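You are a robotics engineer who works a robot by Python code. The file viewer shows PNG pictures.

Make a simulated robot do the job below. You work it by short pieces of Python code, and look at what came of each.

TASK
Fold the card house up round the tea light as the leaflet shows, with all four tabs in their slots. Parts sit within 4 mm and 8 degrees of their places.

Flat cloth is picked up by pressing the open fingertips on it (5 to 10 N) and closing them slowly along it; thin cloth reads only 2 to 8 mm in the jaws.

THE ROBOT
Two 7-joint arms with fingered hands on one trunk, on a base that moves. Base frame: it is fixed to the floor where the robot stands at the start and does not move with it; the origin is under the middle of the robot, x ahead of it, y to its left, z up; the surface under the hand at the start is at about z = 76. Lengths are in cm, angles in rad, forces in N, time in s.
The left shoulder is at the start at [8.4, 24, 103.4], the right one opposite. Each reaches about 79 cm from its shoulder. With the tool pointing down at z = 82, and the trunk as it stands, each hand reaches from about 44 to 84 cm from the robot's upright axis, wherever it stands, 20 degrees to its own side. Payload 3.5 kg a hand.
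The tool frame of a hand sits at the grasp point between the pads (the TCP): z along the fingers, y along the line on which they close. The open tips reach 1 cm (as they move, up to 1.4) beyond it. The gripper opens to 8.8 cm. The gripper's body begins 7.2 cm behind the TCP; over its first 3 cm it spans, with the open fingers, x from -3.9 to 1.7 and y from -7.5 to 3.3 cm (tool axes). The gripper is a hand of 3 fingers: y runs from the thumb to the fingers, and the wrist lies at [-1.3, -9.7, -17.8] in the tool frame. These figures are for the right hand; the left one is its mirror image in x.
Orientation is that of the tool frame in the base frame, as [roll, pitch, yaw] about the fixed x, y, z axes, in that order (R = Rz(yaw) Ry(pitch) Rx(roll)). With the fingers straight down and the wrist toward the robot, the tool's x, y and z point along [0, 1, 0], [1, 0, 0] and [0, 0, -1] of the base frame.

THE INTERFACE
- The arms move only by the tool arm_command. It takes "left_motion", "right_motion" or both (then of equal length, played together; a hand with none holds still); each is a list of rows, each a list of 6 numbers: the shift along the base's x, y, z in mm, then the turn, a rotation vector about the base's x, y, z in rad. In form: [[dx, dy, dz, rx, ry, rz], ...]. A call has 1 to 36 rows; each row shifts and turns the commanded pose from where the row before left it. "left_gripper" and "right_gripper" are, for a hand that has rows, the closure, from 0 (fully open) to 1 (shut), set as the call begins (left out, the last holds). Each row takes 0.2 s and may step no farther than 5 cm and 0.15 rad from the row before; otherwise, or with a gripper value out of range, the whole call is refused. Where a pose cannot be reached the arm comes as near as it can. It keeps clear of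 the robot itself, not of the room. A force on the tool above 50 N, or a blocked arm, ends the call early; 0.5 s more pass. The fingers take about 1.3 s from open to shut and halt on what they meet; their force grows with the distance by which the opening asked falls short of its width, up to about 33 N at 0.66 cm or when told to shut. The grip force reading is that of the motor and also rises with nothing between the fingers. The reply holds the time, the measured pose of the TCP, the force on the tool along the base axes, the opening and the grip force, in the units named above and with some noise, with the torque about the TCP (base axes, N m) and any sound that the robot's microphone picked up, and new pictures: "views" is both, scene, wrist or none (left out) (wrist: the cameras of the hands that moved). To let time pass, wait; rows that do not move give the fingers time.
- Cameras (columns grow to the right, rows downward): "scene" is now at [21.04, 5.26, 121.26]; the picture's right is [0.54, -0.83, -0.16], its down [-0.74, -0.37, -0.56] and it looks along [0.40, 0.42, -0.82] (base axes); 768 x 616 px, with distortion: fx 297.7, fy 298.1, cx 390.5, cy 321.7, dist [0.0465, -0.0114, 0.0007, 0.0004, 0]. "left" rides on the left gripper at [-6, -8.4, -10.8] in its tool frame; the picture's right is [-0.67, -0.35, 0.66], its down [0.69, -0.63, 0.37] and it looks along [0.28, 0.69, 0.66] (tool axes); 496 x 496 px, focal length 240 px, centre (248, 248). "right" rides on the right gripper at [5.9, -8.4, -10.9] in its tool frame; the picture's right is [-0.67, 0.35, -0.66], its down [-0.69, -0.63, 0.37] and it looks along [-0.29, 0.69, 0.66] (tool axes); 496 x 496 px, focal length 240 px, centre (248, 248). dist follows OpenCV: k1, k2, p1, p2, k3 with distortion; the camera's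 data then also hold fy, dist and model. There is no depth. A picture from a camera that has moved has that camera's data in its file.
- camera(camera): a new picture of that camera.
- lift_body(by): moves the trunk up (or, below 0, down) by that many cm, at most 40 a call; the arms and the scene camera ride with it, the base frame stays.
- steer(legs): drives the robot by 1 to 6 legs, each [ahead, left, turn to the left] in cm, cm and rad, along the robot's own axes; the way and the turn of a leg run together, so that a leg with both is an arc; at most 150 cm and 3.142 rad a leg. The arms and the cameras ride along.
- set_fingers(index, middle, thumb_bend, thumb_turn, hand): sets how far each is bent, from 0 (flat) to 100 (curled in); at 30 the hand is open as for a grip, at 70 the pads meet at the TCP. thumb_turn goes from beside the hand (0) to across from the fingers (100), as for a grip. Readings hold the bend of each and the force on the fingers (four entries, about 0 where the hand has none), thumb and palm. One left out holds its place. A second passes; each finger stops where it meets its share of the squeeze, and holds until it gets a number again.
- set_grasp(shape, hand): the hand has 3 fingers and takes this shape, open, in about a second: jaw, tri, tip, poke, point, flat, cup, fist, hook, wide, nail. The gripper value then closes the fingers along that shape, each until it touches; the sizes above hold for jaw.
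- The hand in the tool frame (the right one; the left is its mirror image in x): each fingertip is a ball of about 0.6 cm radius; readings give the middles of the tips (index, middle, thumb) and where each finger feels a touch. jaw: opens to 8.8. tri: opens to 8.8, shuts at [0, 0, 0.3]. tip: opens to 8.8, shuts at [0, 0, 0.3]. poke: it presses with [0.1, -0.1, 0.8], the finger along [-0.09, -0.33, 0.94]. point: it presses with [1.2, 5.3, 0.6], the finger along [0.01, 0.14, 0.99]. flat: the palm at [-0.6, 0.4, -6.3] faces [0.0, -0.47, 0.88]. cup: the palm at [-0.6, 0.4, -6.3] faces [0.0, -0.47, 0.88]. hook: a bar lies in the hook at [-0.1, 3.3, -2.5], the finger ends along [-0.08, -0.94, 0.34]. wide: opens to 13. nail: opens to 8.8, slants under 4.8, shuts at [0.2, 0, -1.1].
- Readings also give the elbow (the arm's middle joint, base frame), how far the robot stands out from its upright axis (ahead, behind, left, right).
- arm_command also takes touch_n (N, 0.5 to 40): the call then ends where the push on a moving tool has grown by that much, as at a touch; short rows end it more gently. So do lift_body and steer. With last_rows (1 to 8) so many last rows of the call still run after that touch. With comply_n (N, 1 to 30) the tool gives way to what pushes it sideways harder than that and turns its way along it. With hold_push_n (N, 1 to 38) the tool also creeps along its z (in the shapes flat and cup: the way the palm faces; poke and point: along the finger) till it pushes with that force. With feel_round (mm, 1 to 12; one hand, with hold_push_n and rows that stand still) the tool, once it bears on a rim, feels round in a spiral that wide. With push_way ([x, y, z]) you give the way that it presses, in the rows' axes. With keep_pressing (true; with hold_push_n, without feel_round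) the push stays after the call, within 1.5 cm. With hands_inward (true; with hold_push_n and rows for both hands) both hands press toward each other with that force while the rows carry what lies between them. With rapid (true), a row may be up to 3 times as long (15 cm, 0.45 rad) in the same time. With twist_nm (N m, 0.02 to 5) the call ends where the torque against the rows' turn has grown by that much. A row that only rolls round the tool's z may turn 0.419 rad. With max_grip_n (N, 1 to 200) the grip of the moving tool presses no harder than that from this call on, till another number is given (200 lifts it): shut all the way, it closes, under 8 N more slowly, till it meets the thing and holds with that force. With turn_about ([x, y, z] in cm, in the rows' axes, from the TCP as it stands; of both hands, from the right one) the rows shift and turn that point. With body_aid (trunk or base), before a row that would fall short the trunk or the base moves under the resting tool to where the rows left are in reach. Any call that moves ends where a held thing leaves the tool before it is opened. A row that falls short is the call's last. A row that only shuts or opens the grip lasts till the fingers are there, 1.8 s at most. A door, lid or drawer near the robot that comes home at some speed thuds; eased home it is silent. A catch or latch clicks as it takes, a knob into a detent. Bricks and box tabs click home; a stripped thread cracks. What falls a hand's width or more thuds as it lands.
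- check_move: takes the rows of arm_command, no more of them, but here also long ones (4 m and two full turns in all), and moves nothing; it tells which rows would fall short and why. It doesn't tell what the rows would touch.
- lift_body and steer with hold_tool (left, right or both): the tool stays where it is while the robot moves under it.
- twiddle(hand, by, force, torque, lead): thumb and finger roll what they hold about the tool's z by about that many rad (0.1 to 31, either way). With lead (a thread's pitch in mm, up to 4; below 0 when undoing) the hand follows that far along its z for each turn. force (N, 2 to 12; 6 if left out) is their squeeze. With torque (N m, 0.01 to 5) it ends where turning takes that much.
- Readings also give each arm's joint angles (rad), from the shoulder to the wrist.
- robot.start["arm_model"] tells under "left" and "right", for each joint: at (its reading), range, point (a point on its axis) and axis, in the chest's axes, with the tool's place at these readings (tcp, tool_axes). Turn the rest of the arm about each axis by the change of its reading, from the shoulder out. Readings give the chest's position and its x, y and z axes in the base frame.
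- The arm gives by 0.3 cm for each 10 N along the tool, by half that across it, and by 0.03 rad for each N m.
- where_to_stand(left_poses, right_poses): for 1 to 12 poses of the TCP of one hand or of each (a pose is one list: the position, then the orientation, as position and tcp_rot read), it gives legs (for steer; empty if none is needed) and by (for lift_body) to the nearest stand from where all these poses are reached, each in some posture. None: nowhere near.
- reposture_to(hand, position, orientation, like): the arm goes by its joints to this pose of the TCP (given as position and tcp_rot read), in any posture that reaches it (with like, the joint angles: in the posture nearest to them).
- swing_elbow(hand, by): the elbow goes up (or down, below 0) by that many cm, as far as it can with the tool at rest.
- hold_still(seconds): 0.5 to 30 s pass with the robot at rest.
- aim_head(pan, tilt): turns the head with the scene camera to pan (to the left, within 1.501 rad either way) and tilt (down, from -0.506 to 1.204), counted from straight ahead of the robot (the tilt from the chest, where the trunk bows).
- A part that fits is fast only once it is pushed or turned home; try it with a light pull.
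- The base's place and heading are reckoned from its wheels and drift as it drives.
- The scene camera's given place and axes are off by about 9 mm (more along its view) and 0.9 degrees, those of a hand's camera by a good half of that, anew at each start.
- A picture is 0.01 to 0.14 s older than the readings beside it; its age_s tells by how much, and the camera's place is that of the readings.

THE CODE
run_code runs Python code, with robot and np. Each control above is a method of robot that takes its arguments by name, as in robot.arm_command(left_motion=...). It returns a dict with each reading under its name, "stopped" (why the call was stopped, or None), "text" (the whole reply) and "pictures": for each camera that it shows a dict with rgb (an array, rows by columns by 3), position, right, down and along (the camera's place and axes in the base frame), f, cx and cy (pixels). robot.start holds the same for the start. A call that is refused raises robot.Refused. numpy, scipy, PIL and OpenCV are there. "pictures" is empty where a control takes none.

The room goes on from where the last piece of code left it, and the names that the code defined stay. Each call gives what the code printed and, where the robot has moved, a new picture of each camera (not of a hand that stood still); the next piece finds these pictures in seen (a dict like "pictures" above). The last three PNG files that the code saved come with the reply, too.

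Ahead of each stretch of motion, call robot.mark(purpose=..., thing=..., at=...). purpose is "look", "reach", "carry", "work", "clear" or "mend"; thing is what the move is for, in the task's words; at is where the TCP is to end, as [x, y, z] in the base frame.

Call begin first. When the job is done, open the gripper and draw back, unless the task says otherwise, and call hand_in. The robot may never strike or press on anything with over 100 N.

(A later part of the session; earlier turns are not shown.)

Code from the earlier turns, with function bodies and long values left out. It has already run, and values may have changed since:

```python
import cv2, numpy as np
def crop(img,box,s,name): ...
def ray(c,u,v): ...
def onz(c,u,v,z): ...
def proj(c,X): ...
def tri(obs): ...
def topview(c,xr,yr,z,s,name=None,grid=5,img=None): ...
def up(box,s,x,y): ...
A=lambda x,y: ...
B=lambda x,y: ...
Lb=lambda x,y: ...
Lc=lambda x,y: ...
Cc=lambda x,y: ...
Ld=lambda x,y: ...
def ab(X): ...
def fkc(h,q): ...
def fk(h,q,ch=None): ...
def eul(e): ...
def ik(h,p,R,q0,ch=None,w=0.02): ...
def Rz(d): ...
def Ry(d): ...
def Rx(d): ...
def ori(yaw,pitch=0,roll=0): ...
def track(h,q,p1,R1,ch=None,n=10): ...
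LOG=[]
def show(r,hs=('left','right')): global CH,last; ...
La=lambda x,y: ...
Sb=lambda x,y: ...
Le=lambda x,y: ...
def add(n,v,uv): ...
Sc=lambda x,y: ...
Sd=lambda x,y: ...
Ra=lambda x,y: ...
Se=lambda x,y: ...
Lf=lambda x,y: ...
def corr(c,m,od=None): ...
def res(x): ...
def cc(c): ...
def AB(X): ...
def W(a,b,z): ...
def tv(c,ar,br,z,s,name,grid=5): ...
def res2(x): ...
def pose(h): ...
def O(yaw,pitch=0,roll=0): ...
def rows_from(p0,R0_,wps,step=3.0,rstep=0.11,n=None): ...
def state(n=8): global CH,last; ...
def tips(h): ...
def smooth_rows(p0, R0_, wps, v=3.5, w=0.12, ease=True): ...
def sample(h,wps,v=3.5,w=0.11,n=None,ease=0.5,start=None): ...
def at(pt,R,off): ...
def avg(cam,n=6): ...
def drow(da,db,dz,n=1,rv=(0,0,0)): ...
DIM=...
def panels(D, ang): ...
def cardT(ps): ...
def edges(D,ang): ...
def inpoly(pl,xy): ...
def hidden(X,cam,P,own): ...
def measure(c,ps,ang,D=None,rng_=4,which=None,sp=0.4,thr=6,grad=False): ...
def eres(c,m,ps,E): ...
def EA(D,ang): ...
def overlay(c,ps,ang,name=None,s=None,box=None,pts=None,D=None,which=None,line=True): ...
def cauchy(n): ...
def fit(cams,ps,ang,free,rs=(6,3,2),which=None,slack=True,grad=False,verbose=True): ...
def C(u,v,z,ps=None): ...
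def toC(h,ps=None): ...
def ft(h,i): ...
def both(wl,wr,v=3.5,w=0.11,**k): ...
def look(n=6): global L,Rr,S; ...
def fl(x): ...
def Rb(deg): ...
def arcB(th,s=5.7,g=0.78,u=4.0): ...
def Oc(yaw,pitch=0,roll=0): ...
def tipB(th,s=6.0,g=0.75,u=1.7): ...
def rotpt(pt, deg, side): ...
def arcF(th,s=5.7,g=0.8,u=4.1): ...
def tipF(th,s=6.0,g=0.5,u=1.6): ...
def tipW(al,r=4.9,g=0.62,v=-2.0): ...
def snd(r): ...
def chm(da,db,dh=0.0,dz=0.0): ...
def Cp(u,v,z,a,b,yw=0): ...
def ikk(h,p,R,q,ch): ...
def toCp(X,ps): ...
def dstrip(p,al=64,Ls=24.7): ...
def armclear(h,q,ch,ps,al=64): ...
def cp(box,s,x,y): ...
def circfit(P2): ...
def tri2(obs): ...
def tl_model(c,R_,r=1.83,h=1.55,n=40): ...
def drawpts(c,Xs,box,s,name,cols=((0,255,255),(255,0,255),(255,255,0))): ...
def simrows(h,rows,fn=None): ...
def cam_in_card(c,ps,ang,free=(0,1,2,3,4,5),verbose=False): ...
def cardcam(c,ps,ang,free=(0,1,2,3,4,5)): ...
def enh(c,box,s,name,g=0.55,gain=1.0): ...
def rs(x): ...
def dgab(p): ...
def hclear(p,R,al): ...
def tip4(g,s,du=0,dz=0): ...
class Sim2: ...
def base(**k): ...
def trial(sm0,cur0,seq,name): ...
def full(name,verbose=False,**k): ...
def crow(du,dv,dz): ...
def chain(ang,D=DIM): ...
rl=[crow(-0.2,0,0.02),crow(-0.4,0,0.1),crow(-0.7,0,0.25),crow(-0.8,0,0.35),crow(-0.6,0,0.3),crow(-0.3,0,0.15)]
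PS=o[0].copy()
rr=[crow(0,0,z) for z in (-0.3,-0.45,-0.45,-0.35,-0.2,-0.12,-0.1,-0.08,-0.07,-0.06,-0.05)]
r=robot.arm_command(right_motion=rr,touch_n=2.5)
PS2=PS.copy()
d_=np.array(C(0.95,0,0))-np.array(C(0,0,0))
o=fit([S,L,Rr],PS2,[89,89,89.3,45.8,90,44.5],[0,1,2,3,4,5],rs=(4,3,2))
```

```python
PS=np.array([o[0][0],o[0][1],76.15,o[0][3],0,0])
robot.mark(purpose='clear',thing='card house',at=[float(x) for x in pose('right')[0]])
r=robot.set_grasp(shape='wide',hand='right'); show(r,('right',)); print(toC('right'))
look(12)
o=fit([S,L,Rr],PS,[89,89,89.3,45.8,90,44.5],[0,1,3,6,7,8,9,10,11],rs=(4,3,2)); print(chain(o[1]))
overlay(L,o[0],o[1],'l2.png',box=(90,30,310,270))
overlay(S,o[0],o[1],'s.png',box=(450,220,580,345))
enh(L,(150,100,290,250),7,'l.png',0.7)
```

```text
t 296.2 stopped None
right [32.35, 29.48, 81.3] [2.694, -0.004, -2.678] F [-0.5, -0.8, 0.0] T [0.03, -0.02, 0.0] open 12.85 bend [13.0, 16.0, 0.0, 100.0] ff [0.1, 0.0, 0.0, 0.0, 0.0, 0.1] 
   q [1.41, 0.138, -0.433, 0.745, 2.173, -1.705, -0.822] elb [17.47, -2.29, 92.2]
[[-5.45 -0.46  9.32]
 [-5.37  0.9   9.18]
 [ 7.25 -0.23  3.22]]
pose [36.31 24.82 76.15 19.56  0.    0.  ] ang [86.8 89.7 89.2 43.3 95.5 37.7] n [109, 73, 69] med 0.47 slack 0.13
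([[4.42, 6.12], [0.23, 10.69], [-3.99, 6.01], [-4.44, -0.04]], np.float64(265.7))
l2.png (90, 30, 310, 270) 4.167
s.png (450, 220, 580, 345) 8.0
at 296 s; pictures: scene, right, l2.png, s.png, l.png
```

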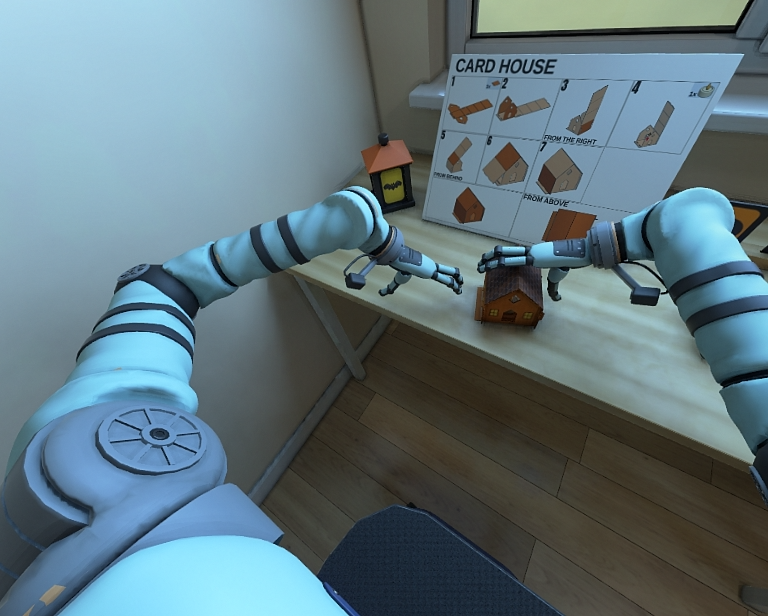

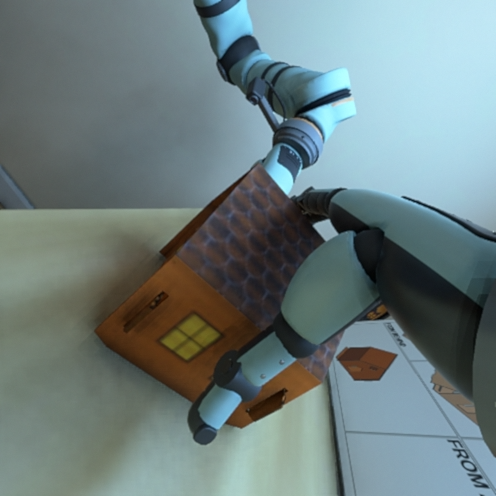

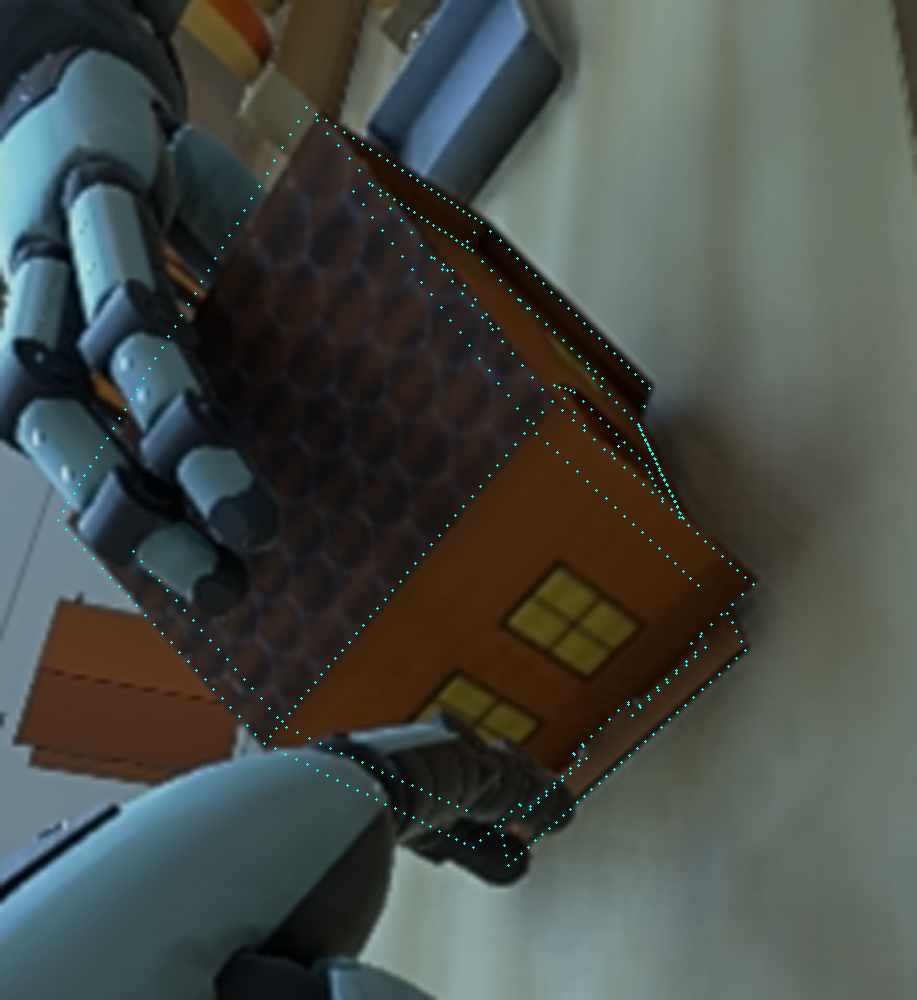

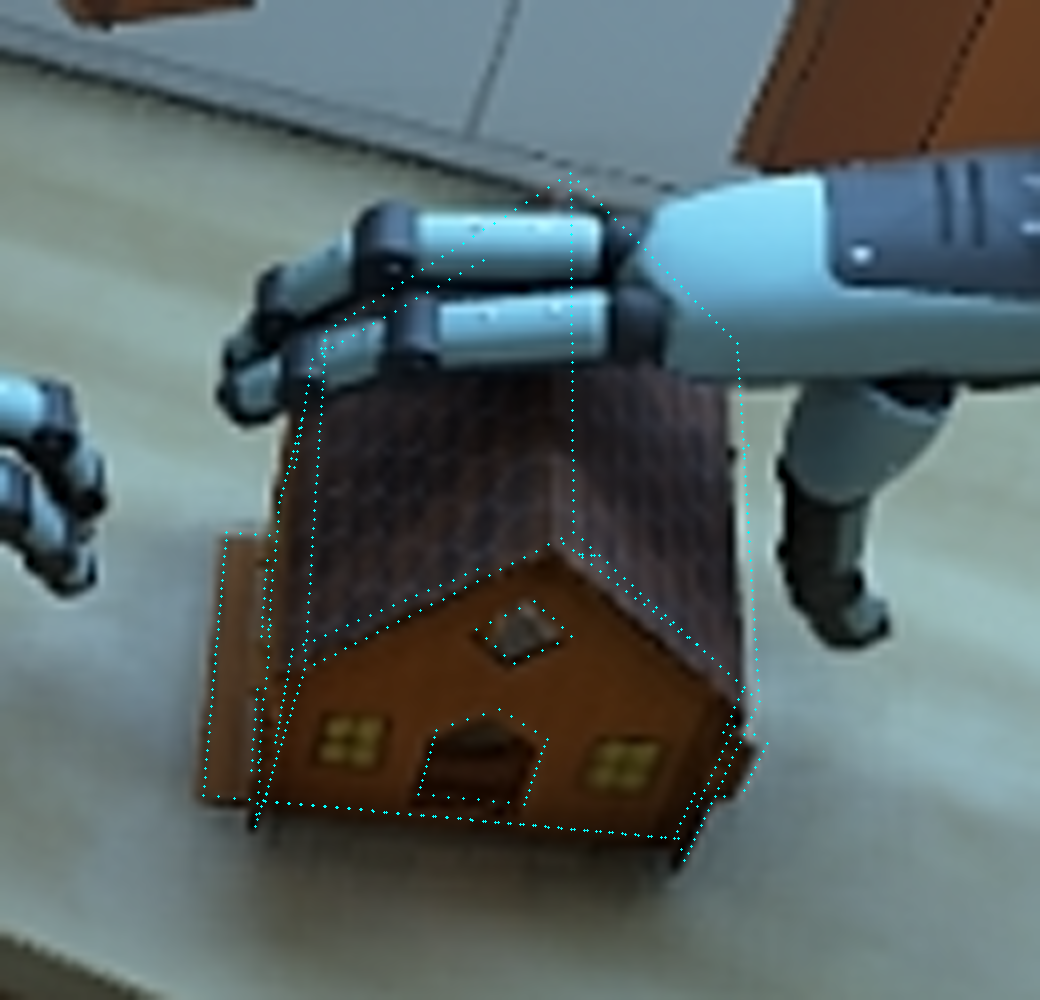

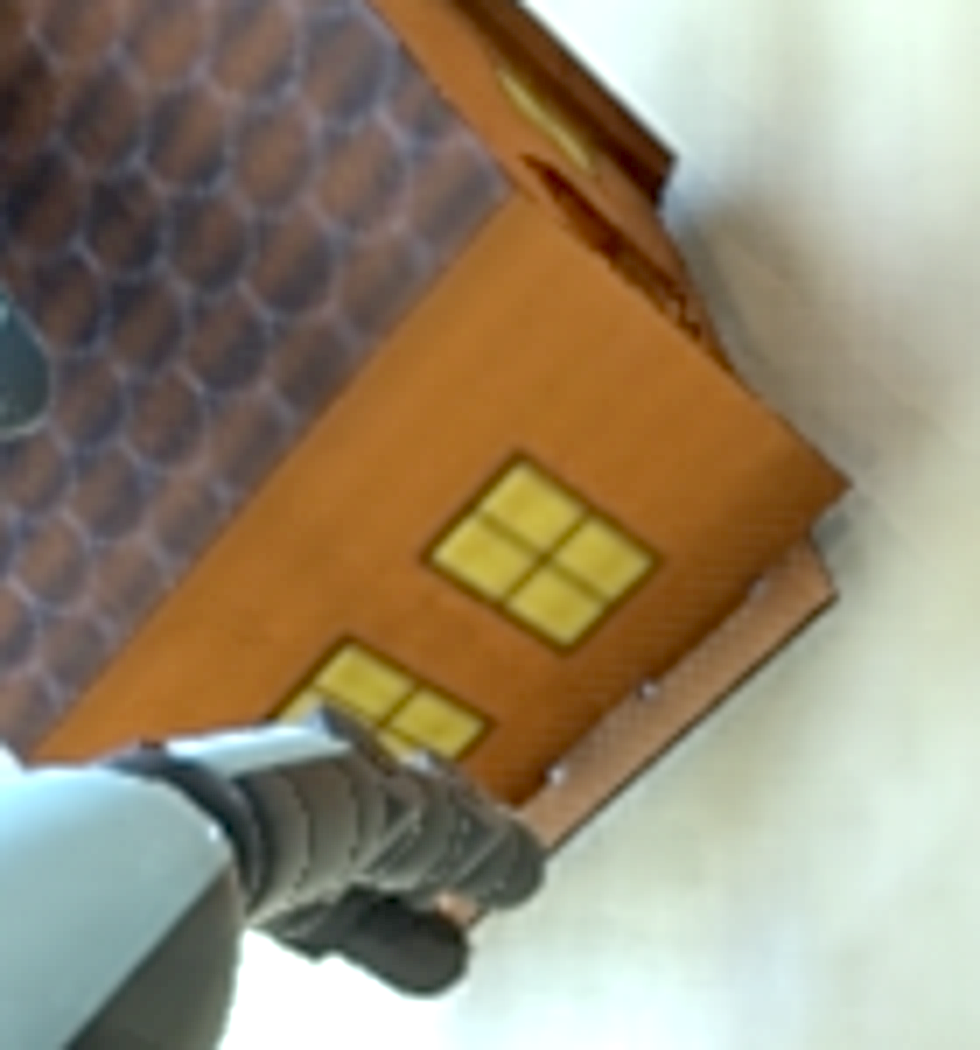

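```python
PS=np.array([36.33,24.82,76.15,19.45,0,0]); psi=PS[3]
p,R=pose('right'); c0=toCp(p,PS); print(c0)
wr=[(W(*C(c0[0]+0.3,-0.5,c0[2]+3.0)),O(88+psi,26)),(W(*C(2.5,-6,c0[2]+5.5)),O(75+psi,27)),(W(*C(4.5,-12,10.0)),O(45+psi,31)),(W(*C(5.8,-15.5,8.0)),O(8+psi,38))]
pl,Rl=pose('left'); cl0=toCp(pl,PS); print(cl0)
wl=[(W(*C(cl0[0]-1.5,cl0[1]-0.5,cl0[2]+2.5)),Rl),(W(*C(cl0[0]-4,cl0[1]-3,cl0[2]+7)),Rl)]
rl,rr=both(wl,wr,v=2.5,w=0.11)
print(len(rr))
HSw=[((0.5,7.1,-1.2),0.6),((-0.9,7.1,-1.2),0.6),((0.9,6.6,-4.2),0.8),((-0.9,6.6,-4.2),0.8),((0,2.5,-7),1.8),((0,0,-8.5),2.1),((0,-7.1,-1.3),0.6),((0,-6.5,-3.3),0.8),((0,-5,-5.5),1.3),((0,-3.3,-7.3),1.5),((-1.2,-5,-11.7),3.2),((5.9,-8.4,-10.9),2.2)]
def dhouse(p):
    d2=max(abs(p[0])-4.5,(abs(p[0])+p[2]-10.6)/np.sqrt(2)); dv=abs(p[1])-4.9
    return max(d2,dv) if min(d2,dv)<0 else np.hypot(d2,dv)
for p,R,q,e in simrows('right',rr):
    ds=[(round(dhouse(toCp(p+R@np.array(o_),PS))-r_,1),i) for i,(o_,r_) in enumerate(HSw)]
    zs=min(toCp(p+R@np.array(o_),PS)[2]-r_ for o_,r_ in HSw)
    print(np.round(toCp(p,PS),1),np.round(q,2),round(float(e),2),min(ds),round(zs,1),'cam',np.round(toCp(p+R@np.array([5.9,-8.4,-10.9]),PS),1))
print(robot.check_move(left_motion=rl,right_motion=rr)['text'])
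```

```text
[ 0.42738006 -0.12750241  5.15      ]
[-16.0178552   -1.27324986   2.41      ]
19
[ 0.5 -0.3  6.2] [ 1.42  0.15 -0.43  0.76  2.18 -1.71 -0.8 ] 0.0 (np.float64(1.3), 4) 3.7 cam [12.7 -6.5 12.4]
[ 0.7 -0.4  7.6] [ 1.42  0.17 -0.43  0.81  2.19 -1.71 -0.75] 0.0 (np.float64(2.3), 4) 5.1 cam [12.8 -6.7 13.7]
[ 1.  -1.4  8.6] [ 1.35  0.21 -0.44  0.98  2.16 -1.66 -0.66] 0.0 (np.float64(2.8), 6) 6.0 cam [12.9 -8.2 14.6]
[ 1.5 -3.   9.3] [ 1.27  0.27 -0.45  1.19  2.1  -1.59 -0.54] 0.0 (np.float64(3.3), 6) 6.7 cam [ 13.  -10.5  15.3]
[ 2.1 -4.7 10.1] [ 1.19  0.32 -0.44  1.38  2.02 -1.53 -0.43] 0.0 (np.float64(4.0), 6) 7.4 cam [ 13.  -13.1  16. ]
[ 2.6 -6.3 10.6] [ 1.12  0.37 -0.44  1.55  1.93 -1.46 -0.31] 0.0 (np.float64(4.3), 1) 7.9 cam [ 12.8 -15.6  16.5]
[ 3.  -7.5 10.5] [ 1.05  0.39 -0.42  1.68  1.81 -1.39 -0.21] 0.0 (np.float64(3.8), 1) 7.7 cam [ 12.3 -17.7  16.2]
[ 3.4 -8.6 10.4] [ 0.97  0.41 -0.41  1.81  1.67 -1.34 -0.1 ] 0.0 (np.float64(3.3), 1) 7.5 cam [ 11.7 -19.8  15.9]
[ 3.8 -9.8 10.2] [ 0.9   0.41 -0.4   1.93  1.53 -1.32  0.02] 0.0 (np.float64(2.8), 1) 7.3 cam [ 11.  -21.8  15.6]
[  4.2 -11.   10.1] [ 0.82  0.4  -0.39  2.05  1.38 -1.32  0.14] 0.0 (np.float64(3.2), 1) 7.0 cam [ 10.1 -23.7  15.3]
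[  4.5 -12.1  10. ] [ 0.75  0.37 -0.38  2.14  1.24 -1.33  0.25] 0.0 (np.float64(4.1), 1) 6.8 cam [  9.2 -25.4  14.9]
[  4.7 -12.6   9.6] [ 0.68  0.33 -0.39  2.21  1.08 -1.35  0.32] 0.0 (np.float64(4.5), 0) 6.4 cam [  8.1 -26.4  14.3]
[  4.9 -13.2   9.3] [ 0.62  0.28 -0.4   2.27  0.93 -1.36  0.38] 0.0 (np.float64(4.9), 0) 5.9 cam [  7.  -27.3  13.8]
[  5.1 -13.7   9.1] [ 0.56  0.22 -0.42  2.32  0.79 -1.38  0.42] 0.0 (np.float64(5.4), 0) 5.5 cam [  5.9 -28.   13.3]
[  5.3 -14.1   8.8] [ 0.5   0.17 -0.45  2.35  0.64 -1.38  0.45] 0.0 (np.float64(5.8), 0) 5.2 cam [  4.9 -28.5  12.8]
[  5.4 -14.5   8.5] [ 0.44  0.13 -0.48  2.37  0.51 -1.37  0.47] 0.0 (np.float64(6.2), 0) 4.8 cam [  3.9 -28.9  12.4]
[  5.6 -14.9   8.3] [ 0.4   0.09 -0.51  2.39  0.39 -1.35  0.5 ] 0.0 (np.float64(6.6), 0) 4.5 cam [  3.1 -29.2  12. ]
[  5.7 -15.2   8.1] [ 0.36  0.06 -0.54  2.4   0.28 -1.33  0.52] 0.0 (np.float64(6.9), 0) 4.3 cam [  2.4 -29.4  11.7]
[  5.8 -15.5   8. ] [ 0.32  0.04 -0.57  2.4   0.19 -1.32  0.53] 0.0 (np.float64(7.2), 0) 4.1 cam [  1.8 -29.5  11.4]
every row is in reach
left fingertips at the last pose, as now bent (base frame): [[23.2, 39.8, 86.4], [24.3, 40.7, 86.4], [14.6, 51.0, 87.3]]
right fingertips at the last pose, as now bent (base frame): [[24.8, 20.8, 89.5], [25.6, 19.7, 89.4], [16.2, 13.8, 80.8]]
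at 296 s; pictures: scene
```

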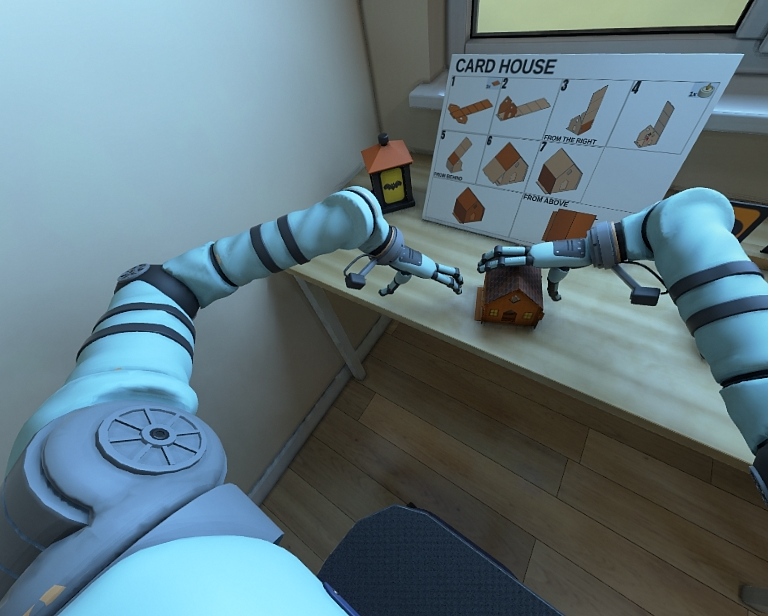

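```python
look(30)
Sc_=cardcam(S,PS,[88.3,88.5,89.3,45.8,90,44.5],free=(0,1,3))
b_,t_=tl_model(np.array([0.15,0,0]),np.eye(3),1.82,1.7)
c2=dict(Sc_); im=Sc_['rgb'].astype(float); c2['rgb']=(np.clip(im/110,0,1)**0.7*255).astype(np.uint8)
drawpts(c2,[b_,t_,np.array([[0.15,0,z] for z in (1.7,2.3,2.9,3.5)])],(492,285,532,330),22,'s.png')
crop(c2['rgb'],(492,285,532,330),22,'s2.png')
```

```text
at 296 s; pictures: s.png, s2.png
```

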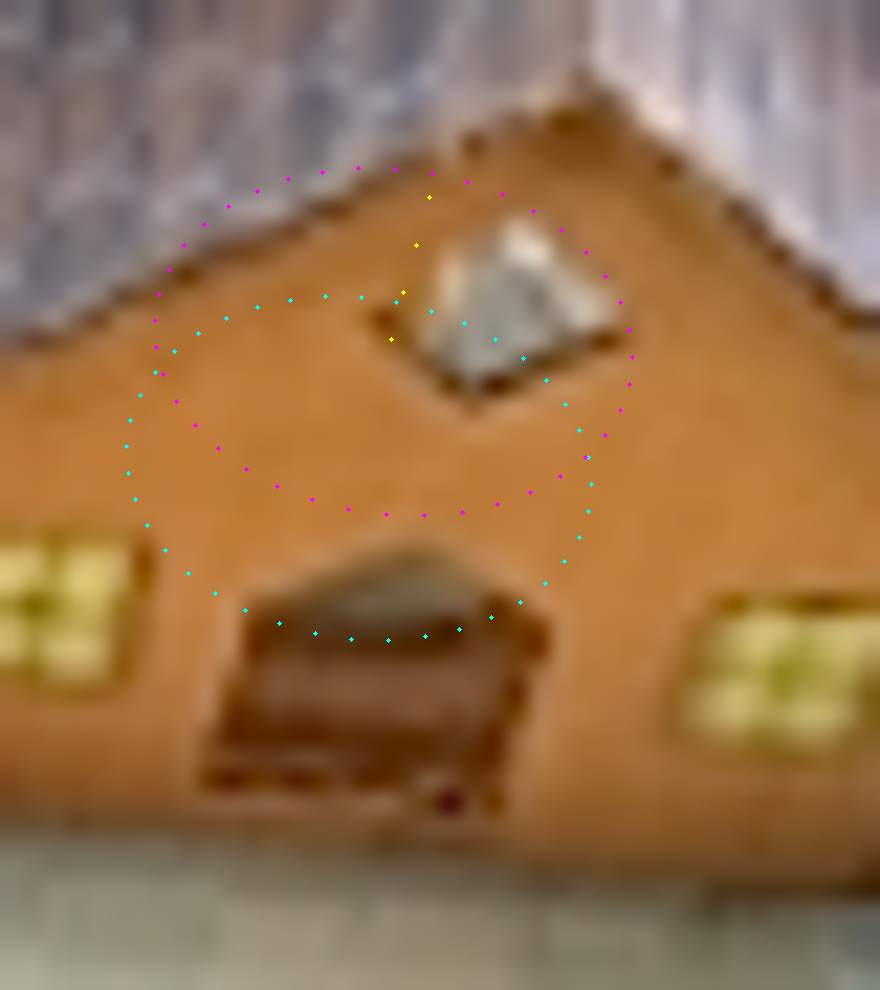

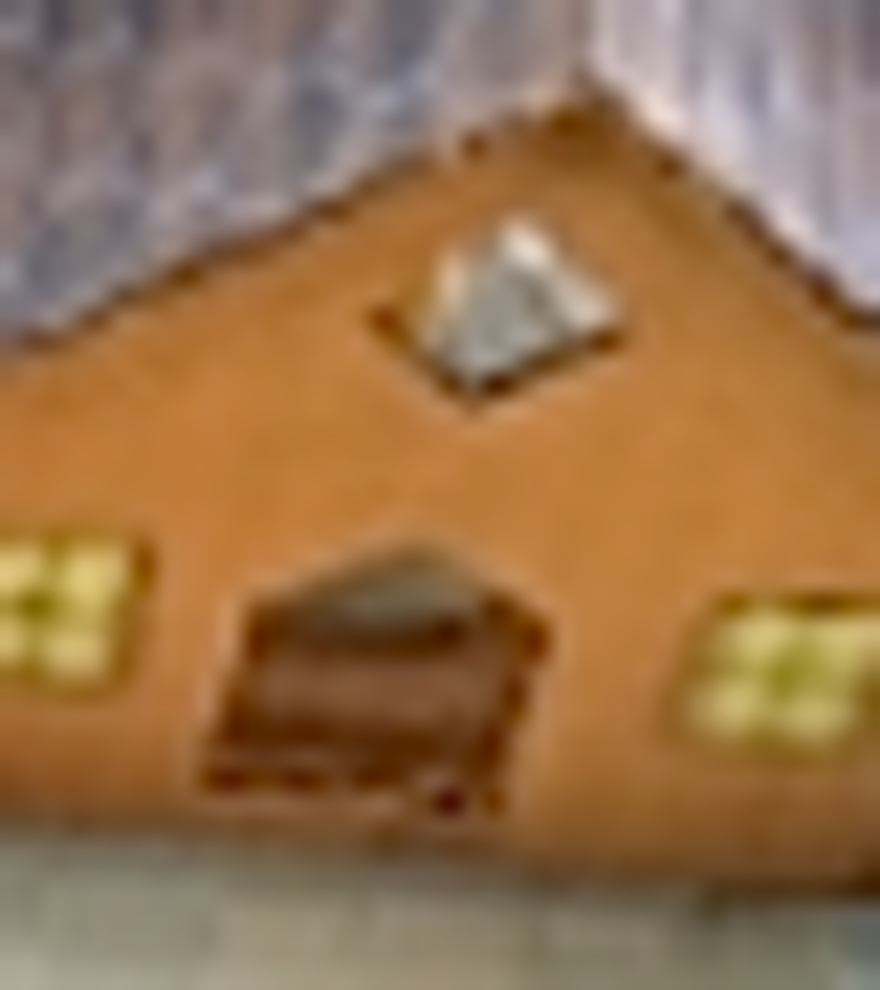

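```python
print(len(rl),len(rr))
print(np.round(np.array(rr),2))
print(np.round(np.array(rl),2))
print(wl)
```

```text
19 19
[[ -0.68  -1.59  10.86   0.    -0.    -0.  ]
 [ -0.85  -1.98  13.52   0.    -0.    -0.  ]
 [ -7.    -7.66   9.74   0.     0.    -0.04]
 [-11.6  -11.94   7.2    0.     0.    -0.07]
 [-12.72 -13.08   7.89   0.01   0.    -0.07]
 [-11.77 -12.16   5.42   0.01   0.    -0.08]
 [ -8.15  -8.55  -1.21   0.01  -0.    -0.1 ]
 [ -8.44  -8.85  -1.26   0.01  -0.    -0.1 ]
 [ -8.61  -9.04  -1.28   0.01  -0.    -0.1 ]
 [ -8.67  -9.1   -1.29   0.01  -0.    -0.1 ]
 [ -7.91  -8.34  -1.57   0.01  -0.    -0.1 ]
 [ -3.86  -4.34  -3.11   0.02  -0.01  -0.1 ]
 [ -3.73  -4.19  -3.     0.02  -0.01  -0.1 ]
 [ -3.54  -3.98  -2.85   0.01  -0.01  -0.09]
 [ -3.31  -3.71  -2.66   0.01  -0.01  -0.09]
 [ -3.02  -3.39  -2.43   0.01  -0.01  -0.08]
 [ -2.67  -3.    -2.15   0.01  -0.01  -0.07]
 [ -2.28  -2.56  -1.83   0.01  -0.01  -0.06]
 [ -1.83  -2.05  -1.47   0.01  -0.01  -0.05]]
[[-1.02  0.97  2.22  0.    0.    0.  ]
 [-1.27  1.21  2.77  0.    0.    0.  ]
 [-1.49  1.42  3.25  0.    0.    0.  ]
 [-1.68  1.6   3.67  0.    0.    0.  ]
 [-1.84  1.75  4.02  0.    0.    0.  ]
 [-1.97  1.88  4.31  0.    0.    0.  ]
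 [-2.08  1.98  4.54  0.    0.    0.  ]
 [-3.23  1.05  4.38  0.    0.    0.  ]
 [-3.35  1.03  4.46  0.    0.    0.  ]
 [-3.37  1.03  4.49  0.    0.    0.  ]
 [-3.35  1.03  4.46  0.    0.    0.  ]
 [-3.28  1.01  4.37  0.    0.    0.  ]
 [-3.17  0.97  4.22  0.    0.    0.  ]
 [-3.01  0.92  4.01  0.    0.    0.  ]
 [-2.81  0.86  3.74  0.    0.    0.  ]
 [-2.56  0.79  3.41  0.    0.    0.  ]
 [-2.27  0.7   3.03  0.    0.    0.  ]
 [-1.94  0.59  2.58  0.    0.    0.  ]
 [-1.55  0.48  2.07  0.    0.    0.  ]]
[(array([22.48527023, 44.56068499, 81.06      ]), array([[ 0.76960713,  0.638464  ,  0.00828135],
       [ 0.63647947, -0.76812139,  0.06988148],
       [ 0.05097789, -0.04851038, -0.99752093]])), (array([19.10512569, 45.59732519, 85.56      ]), array([[ 0.76960713,  0.638464  ,  0.00828135],
       [ 0.63647947, -0.76812139,  0.06988148],
       [ 0.05097789, -0.04851038, -0.99752093]]))]
at 296 s; pictures: none, as the robot has not moved
```

```python
wr2=[(W(*C(0.7,-0.5,8.2)),O(88+psi,26)),(W(*C(2.5,-6,10.7)),O(78+psi,27)),(W(*C(5,-13,13)),O(68+psi,25))]
rl2,rr2=both(wl,wr2,v=2.5,w=0.11)
print(len(rl2));print(np.round(np.array(rr2),2))
print(robot.check_move(left_motion=rl2,right_motion=rr2)['text'])
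```

```text
9
[[ -0.81  -1.68  12.34   0.    -0.    -0.  ]
 [ -1.14  -2.35  17.23   0.    -0.    -0.01]
 [-12.81 -13.37   8.87   0.01   0.    -0.06]
 [-14.7  -15.26   9.15   0.01   0.    -0.06]
 [-15.18 -15.9    9.04   0.     0.    -0.06]
 [-14.87 -16.28   6.82  -0.01  -0.    -0.05]
 [-13.5  -14.79   6.2   -0.01  -0.    -0.05]
 [-11.23 -12.3    5.15  -0.01  -0.    -0.04]
 [ -8.04  -8.81   3.69  -0.01  -0.    -0.03]]
every row is in reach
left fingertips at the last pose, as now bent (base frame): [[23.2, 39.8, 86.4], [24.3, 40.7, 86.4], [14.6, 51.0, 87.3]]
right fingertips at the last pose, as now bent (base frame): [[21.9, 25.2, 93.3], [23.3, 25.4, 93.2], [23.9, 12.7, 87.4]]
at 296 s; pictures: scene
```

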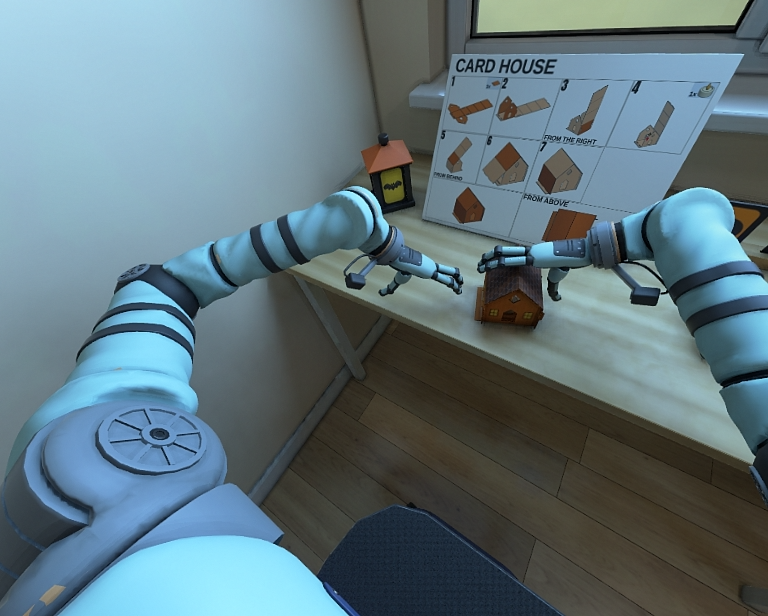

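```python
for h,rows in (('right',rr2),('left',rl2)):
    print(h,last[h+'_elbow'],last[h+'_joint angles'])
    for p,R,q,e in simrows(h,rows):
        print(np.round(p,1),np.round(q,2),np.round(e,1))
```

```text
right [17.47, -2.29, 92.2] [1.41, 0.138, -0.433, 0.745, 2.173, -1.705, -0.822]
[32.3 29.3 82.5] [ 1.42  0.15 -0.43  0.76  2.18 -1.71 -0.8 ] 0.0
[32.2 29.1 84.3] [ 1.42  0.17 -0.43  0.83  2.19 -1.71 -0.74] 0.0
[30.9 27.7 85.1] [ 1.32  0.24 -0.44  1.08  2.14 -1.64 -0.61] 0.0
[29.4 26.2 86.1] [ 1.23  0.3  -0.44  1.3   2.08 -1.58 -0.48] 0.0
[27.9 24.6 87. ] [ 1.16  0.36 -0.44  1.49  2.02 -1.52 -0.37] 0.0
[26.4 23.  87.6] [ 1.11  0.42 -0.44  1.64  1.97 -1.49 -0.25] 0.0
[25.  21.5 88.3] [ 1.06  0.47 -0.43  1.77  1.93 -1.47 -0.15] 0.0
[23.9 20.3 88.8] [ 1.03  0.51 -0.42  1.87  1.89 -1.46 -0.07] 0.0
[23.1 19.4 89.2] [ 1.01  0.54 -0.42  1.94  1.87 -1.45 -0.01] 0.0
left [-7.35, 63.93, 95.49] [0.759, 1.271, -0.475, 1.953, 1.819, -1.255, 0.002]
[23.4 43.7 79.1] [ 0.76  1.28 -0.47  1.95  1.83 -1.26 -0.  ] 0.0
[23.  44.  79.8] [ 0.75  1.3  -0.45  1.96  1.86 -1.26 -0.01] 0.0
[22.6 44.4 80.7] [ 0.75  1.33 -0.43  1.98  1.89 -1.26 -0.01] 0.0
[22.  44.7 81.7] [ 0.73  1.37 -0.41  2.    1.92 -1.26 -0.01] 0.0
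[21.3 44.9 82.6] [ 0.72  1.41 -0.39  2.02  1.95 -1.26 -0.  ] 0.0
[20.6 45.1 83.5] [ 0.7   1.44 -0.36  2.05  1.98 -1.25 -0.  ] 0.0
[20.  45.3 84.4] [ 0.68  1.48 -0.33  2.07  2.01 -1.24 -0.01] 0.0
[19.5 45.5 85.1] [ 0.66  1.51 -0.31  2.08  2.03 -1.24 -0.01] 0.0
[19.1 45.6 85.6] [ 0.65  1.53 -0.29  2.09  2.05 -1.23 -0.02] 0.0
at 296 s; pictures: none, as the robot has not moved
```

```python
robot.mark(purpose='clear',thing='card house',at=[float(x) for x in wr2[-1][0]])
r=robot.arm_command(left_motion=rl2,right_motion=rr2,views='none')
show(r); print(r['text'][-600:])
```

```text
t 298.6 stopped None
left [19.13, 45.59, 85.41] [-3.093, -0.051, 0.691] F [0.3, -0.3, -0.6] T [-0.01, 0.0, -0.03] open 12.86 bend [13.0, 15.0, 0.0, 100.0] ff [0.0, 0.1, 0.1, 0.0, 0.0, 0.0] 
   q [0.646, 1.543, -0.291, 2.1, 2.054, -1.218, -0.016] elb [-12.23, 65.91, 102.61]
right [23.04, 19.21, 89.27] [2.703, 0.002, -3.035] F [0.3, 0.0, 0.8] T [-0.02, -0.02, -0.02] open 12.93 bend [12.0, 15.0, 0.0, 100.0] ff [0.0, 0.0, 0.0, 0.1, 0.0, 0.0] 
   q [1.023, 0.565, -0.433, 1.948, 1.874, -1.424, -0.014] elb [14.66, -18.42, 86.19]
t_fingertips: [[0.57, 7.14, -1.24], [-0.93, 7.13, -1.1], [0.0, -7.17, -1.23]]
right_joint angles: [1.023, 0.565, -0.433, 1.948, 1.874, -1.424, -0.014]
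right_elbow: [14.66, -18.42, 86.19]
left joints allow a turn about the tool's z of: [1.222, -1.745]
right joints allow a turn about the tool's z of: [1.92, -1.745]
trunk travel left (down, up): [-12.7, 32.7]
robot x, y, heading: [-24.03, 10.07, 0.145]
stands out: [53.5, 26.2, 59.6, 41.1]
chest position: [-17.82, 11.56, 104.1]
chest axes: [[0.9498, 0.1359, -0.2819], [-0.142, 0.9899, -0.001], [0.2789, 0.041, 0.9594]]
head pan, tilt: [0.593, 0.731]
at 299 s; pictures: scene, right, left
```

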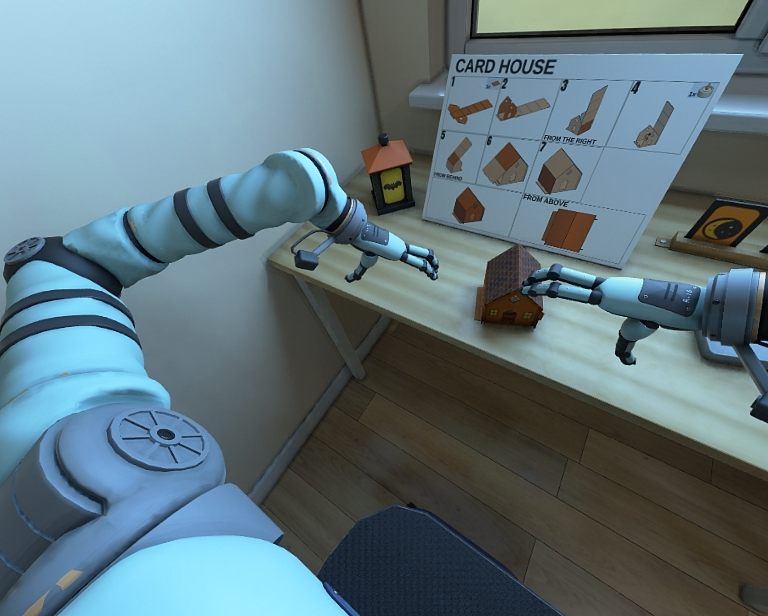

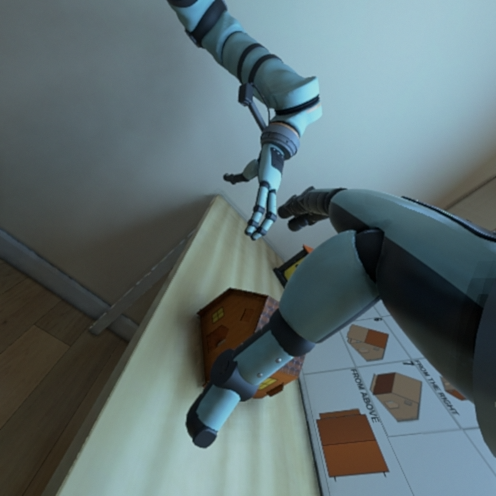

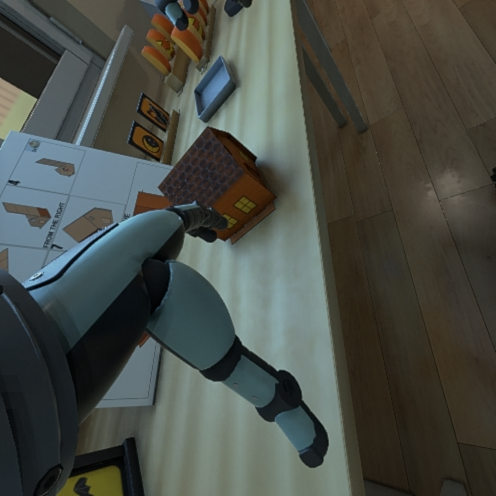

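```python
robot.hold_still(seconds=2)
look(8)
enh(S,(455,230,575,345),7,'fin_s.png')
enh(L,(140,110,300,260),6,'fin_l.png')
enh(Rr,(180,270,320,410),6,'fin_r.png')
```

```text
at 301 s; pictures: scene, fin_s.png, fin_l.png, fin_r.png
```

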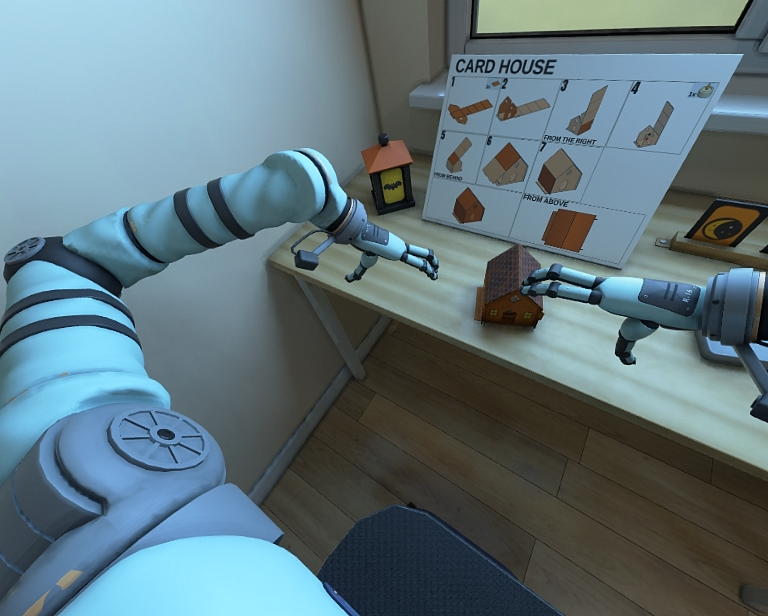

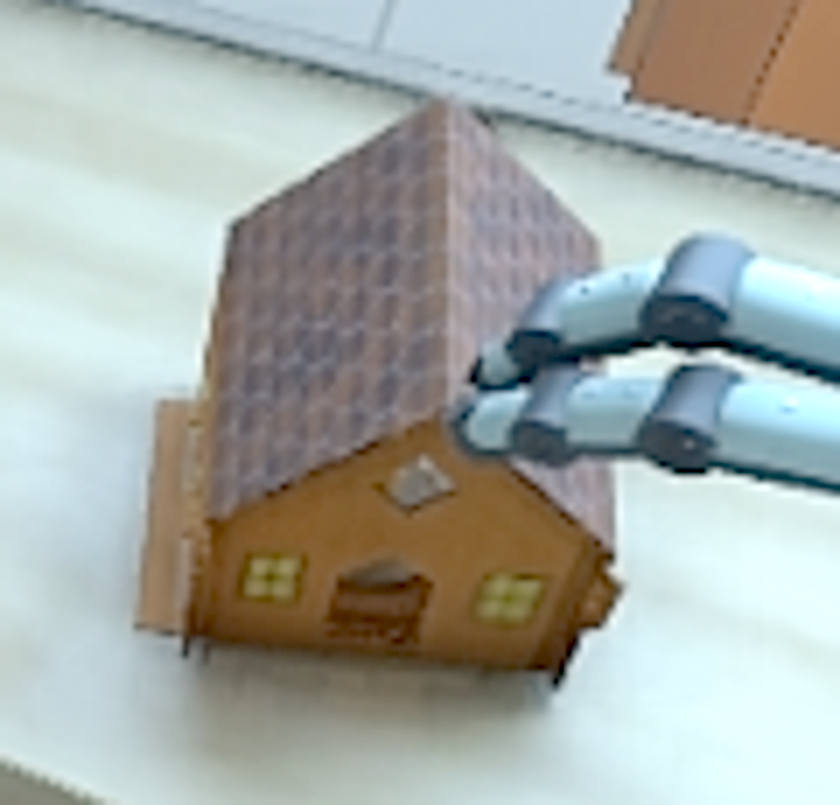

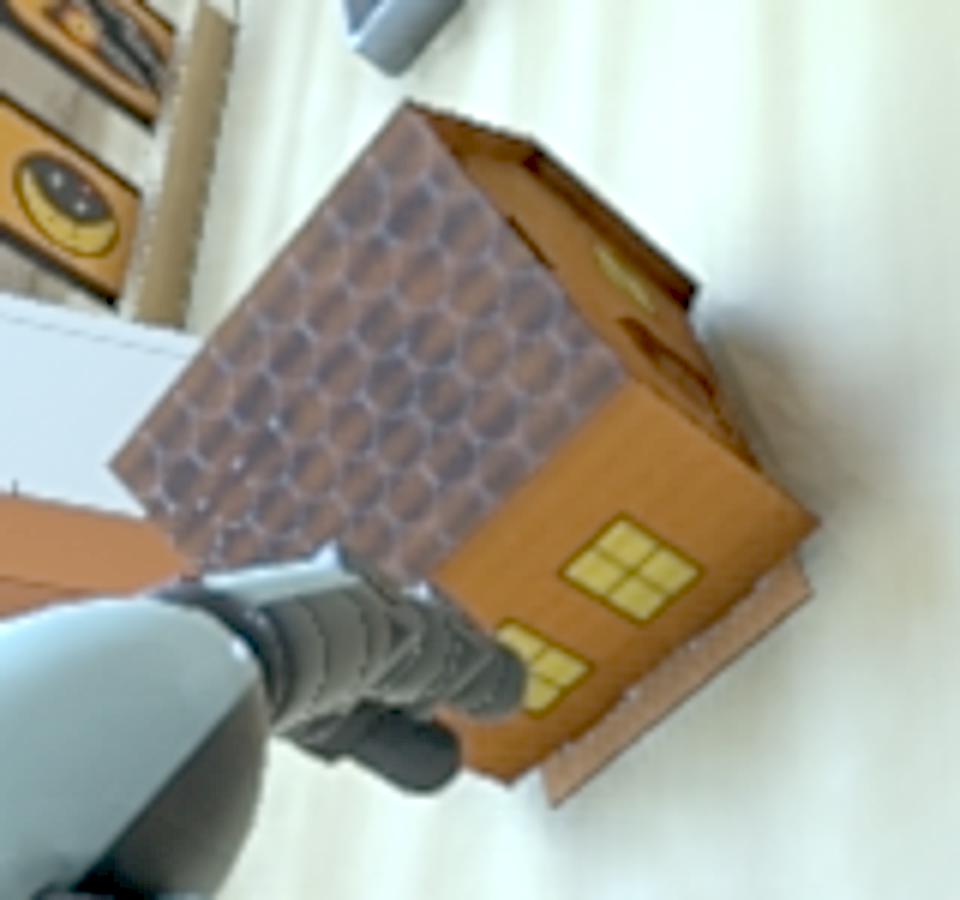

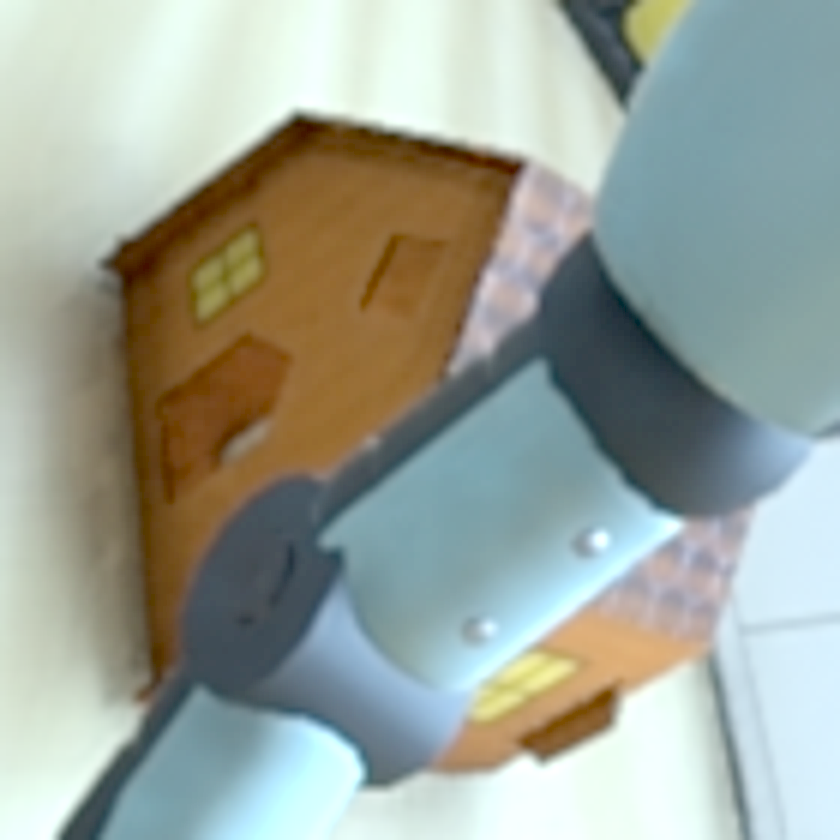

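```python
print(DIM)
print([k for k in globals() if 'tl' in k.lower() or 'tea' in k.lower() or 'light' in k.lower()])
res=fit([S,L,Rr],PS,[88.3,88.5,89.3,45.8,90,44.5],[0,1,3,6,7,8,9,10,11],rs=(4,3,2))
ps_,an_,cs_=res
print(PS)
overlay(cs_[0],ps_,an_,'o_s.png');overlay(cs_[1],ps_,an_,'o_l.png');overlay(cs_[2],ps_,an_,'o_r.png');
```

```text
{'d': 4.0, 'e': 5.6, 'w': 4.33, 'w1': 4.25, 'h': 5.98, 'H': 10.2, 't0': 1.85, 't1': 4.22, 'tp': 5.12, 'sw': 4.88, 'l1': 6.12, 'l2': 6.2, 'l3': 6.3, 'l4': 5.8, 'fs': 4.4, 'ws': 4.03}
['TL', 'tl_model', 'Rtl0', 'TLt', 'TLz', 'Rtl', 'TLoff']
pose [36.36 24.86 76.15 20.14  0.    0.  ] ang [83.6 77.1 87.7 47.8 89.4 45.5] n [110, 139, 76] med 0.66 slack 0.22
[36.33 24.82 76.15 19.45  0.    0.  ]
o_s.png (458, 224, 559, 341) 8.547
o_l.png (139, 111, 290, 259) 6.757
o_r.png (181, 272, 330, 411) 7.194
at 301 s; pictures: o_s.png, o_l.png, o_r.png
```

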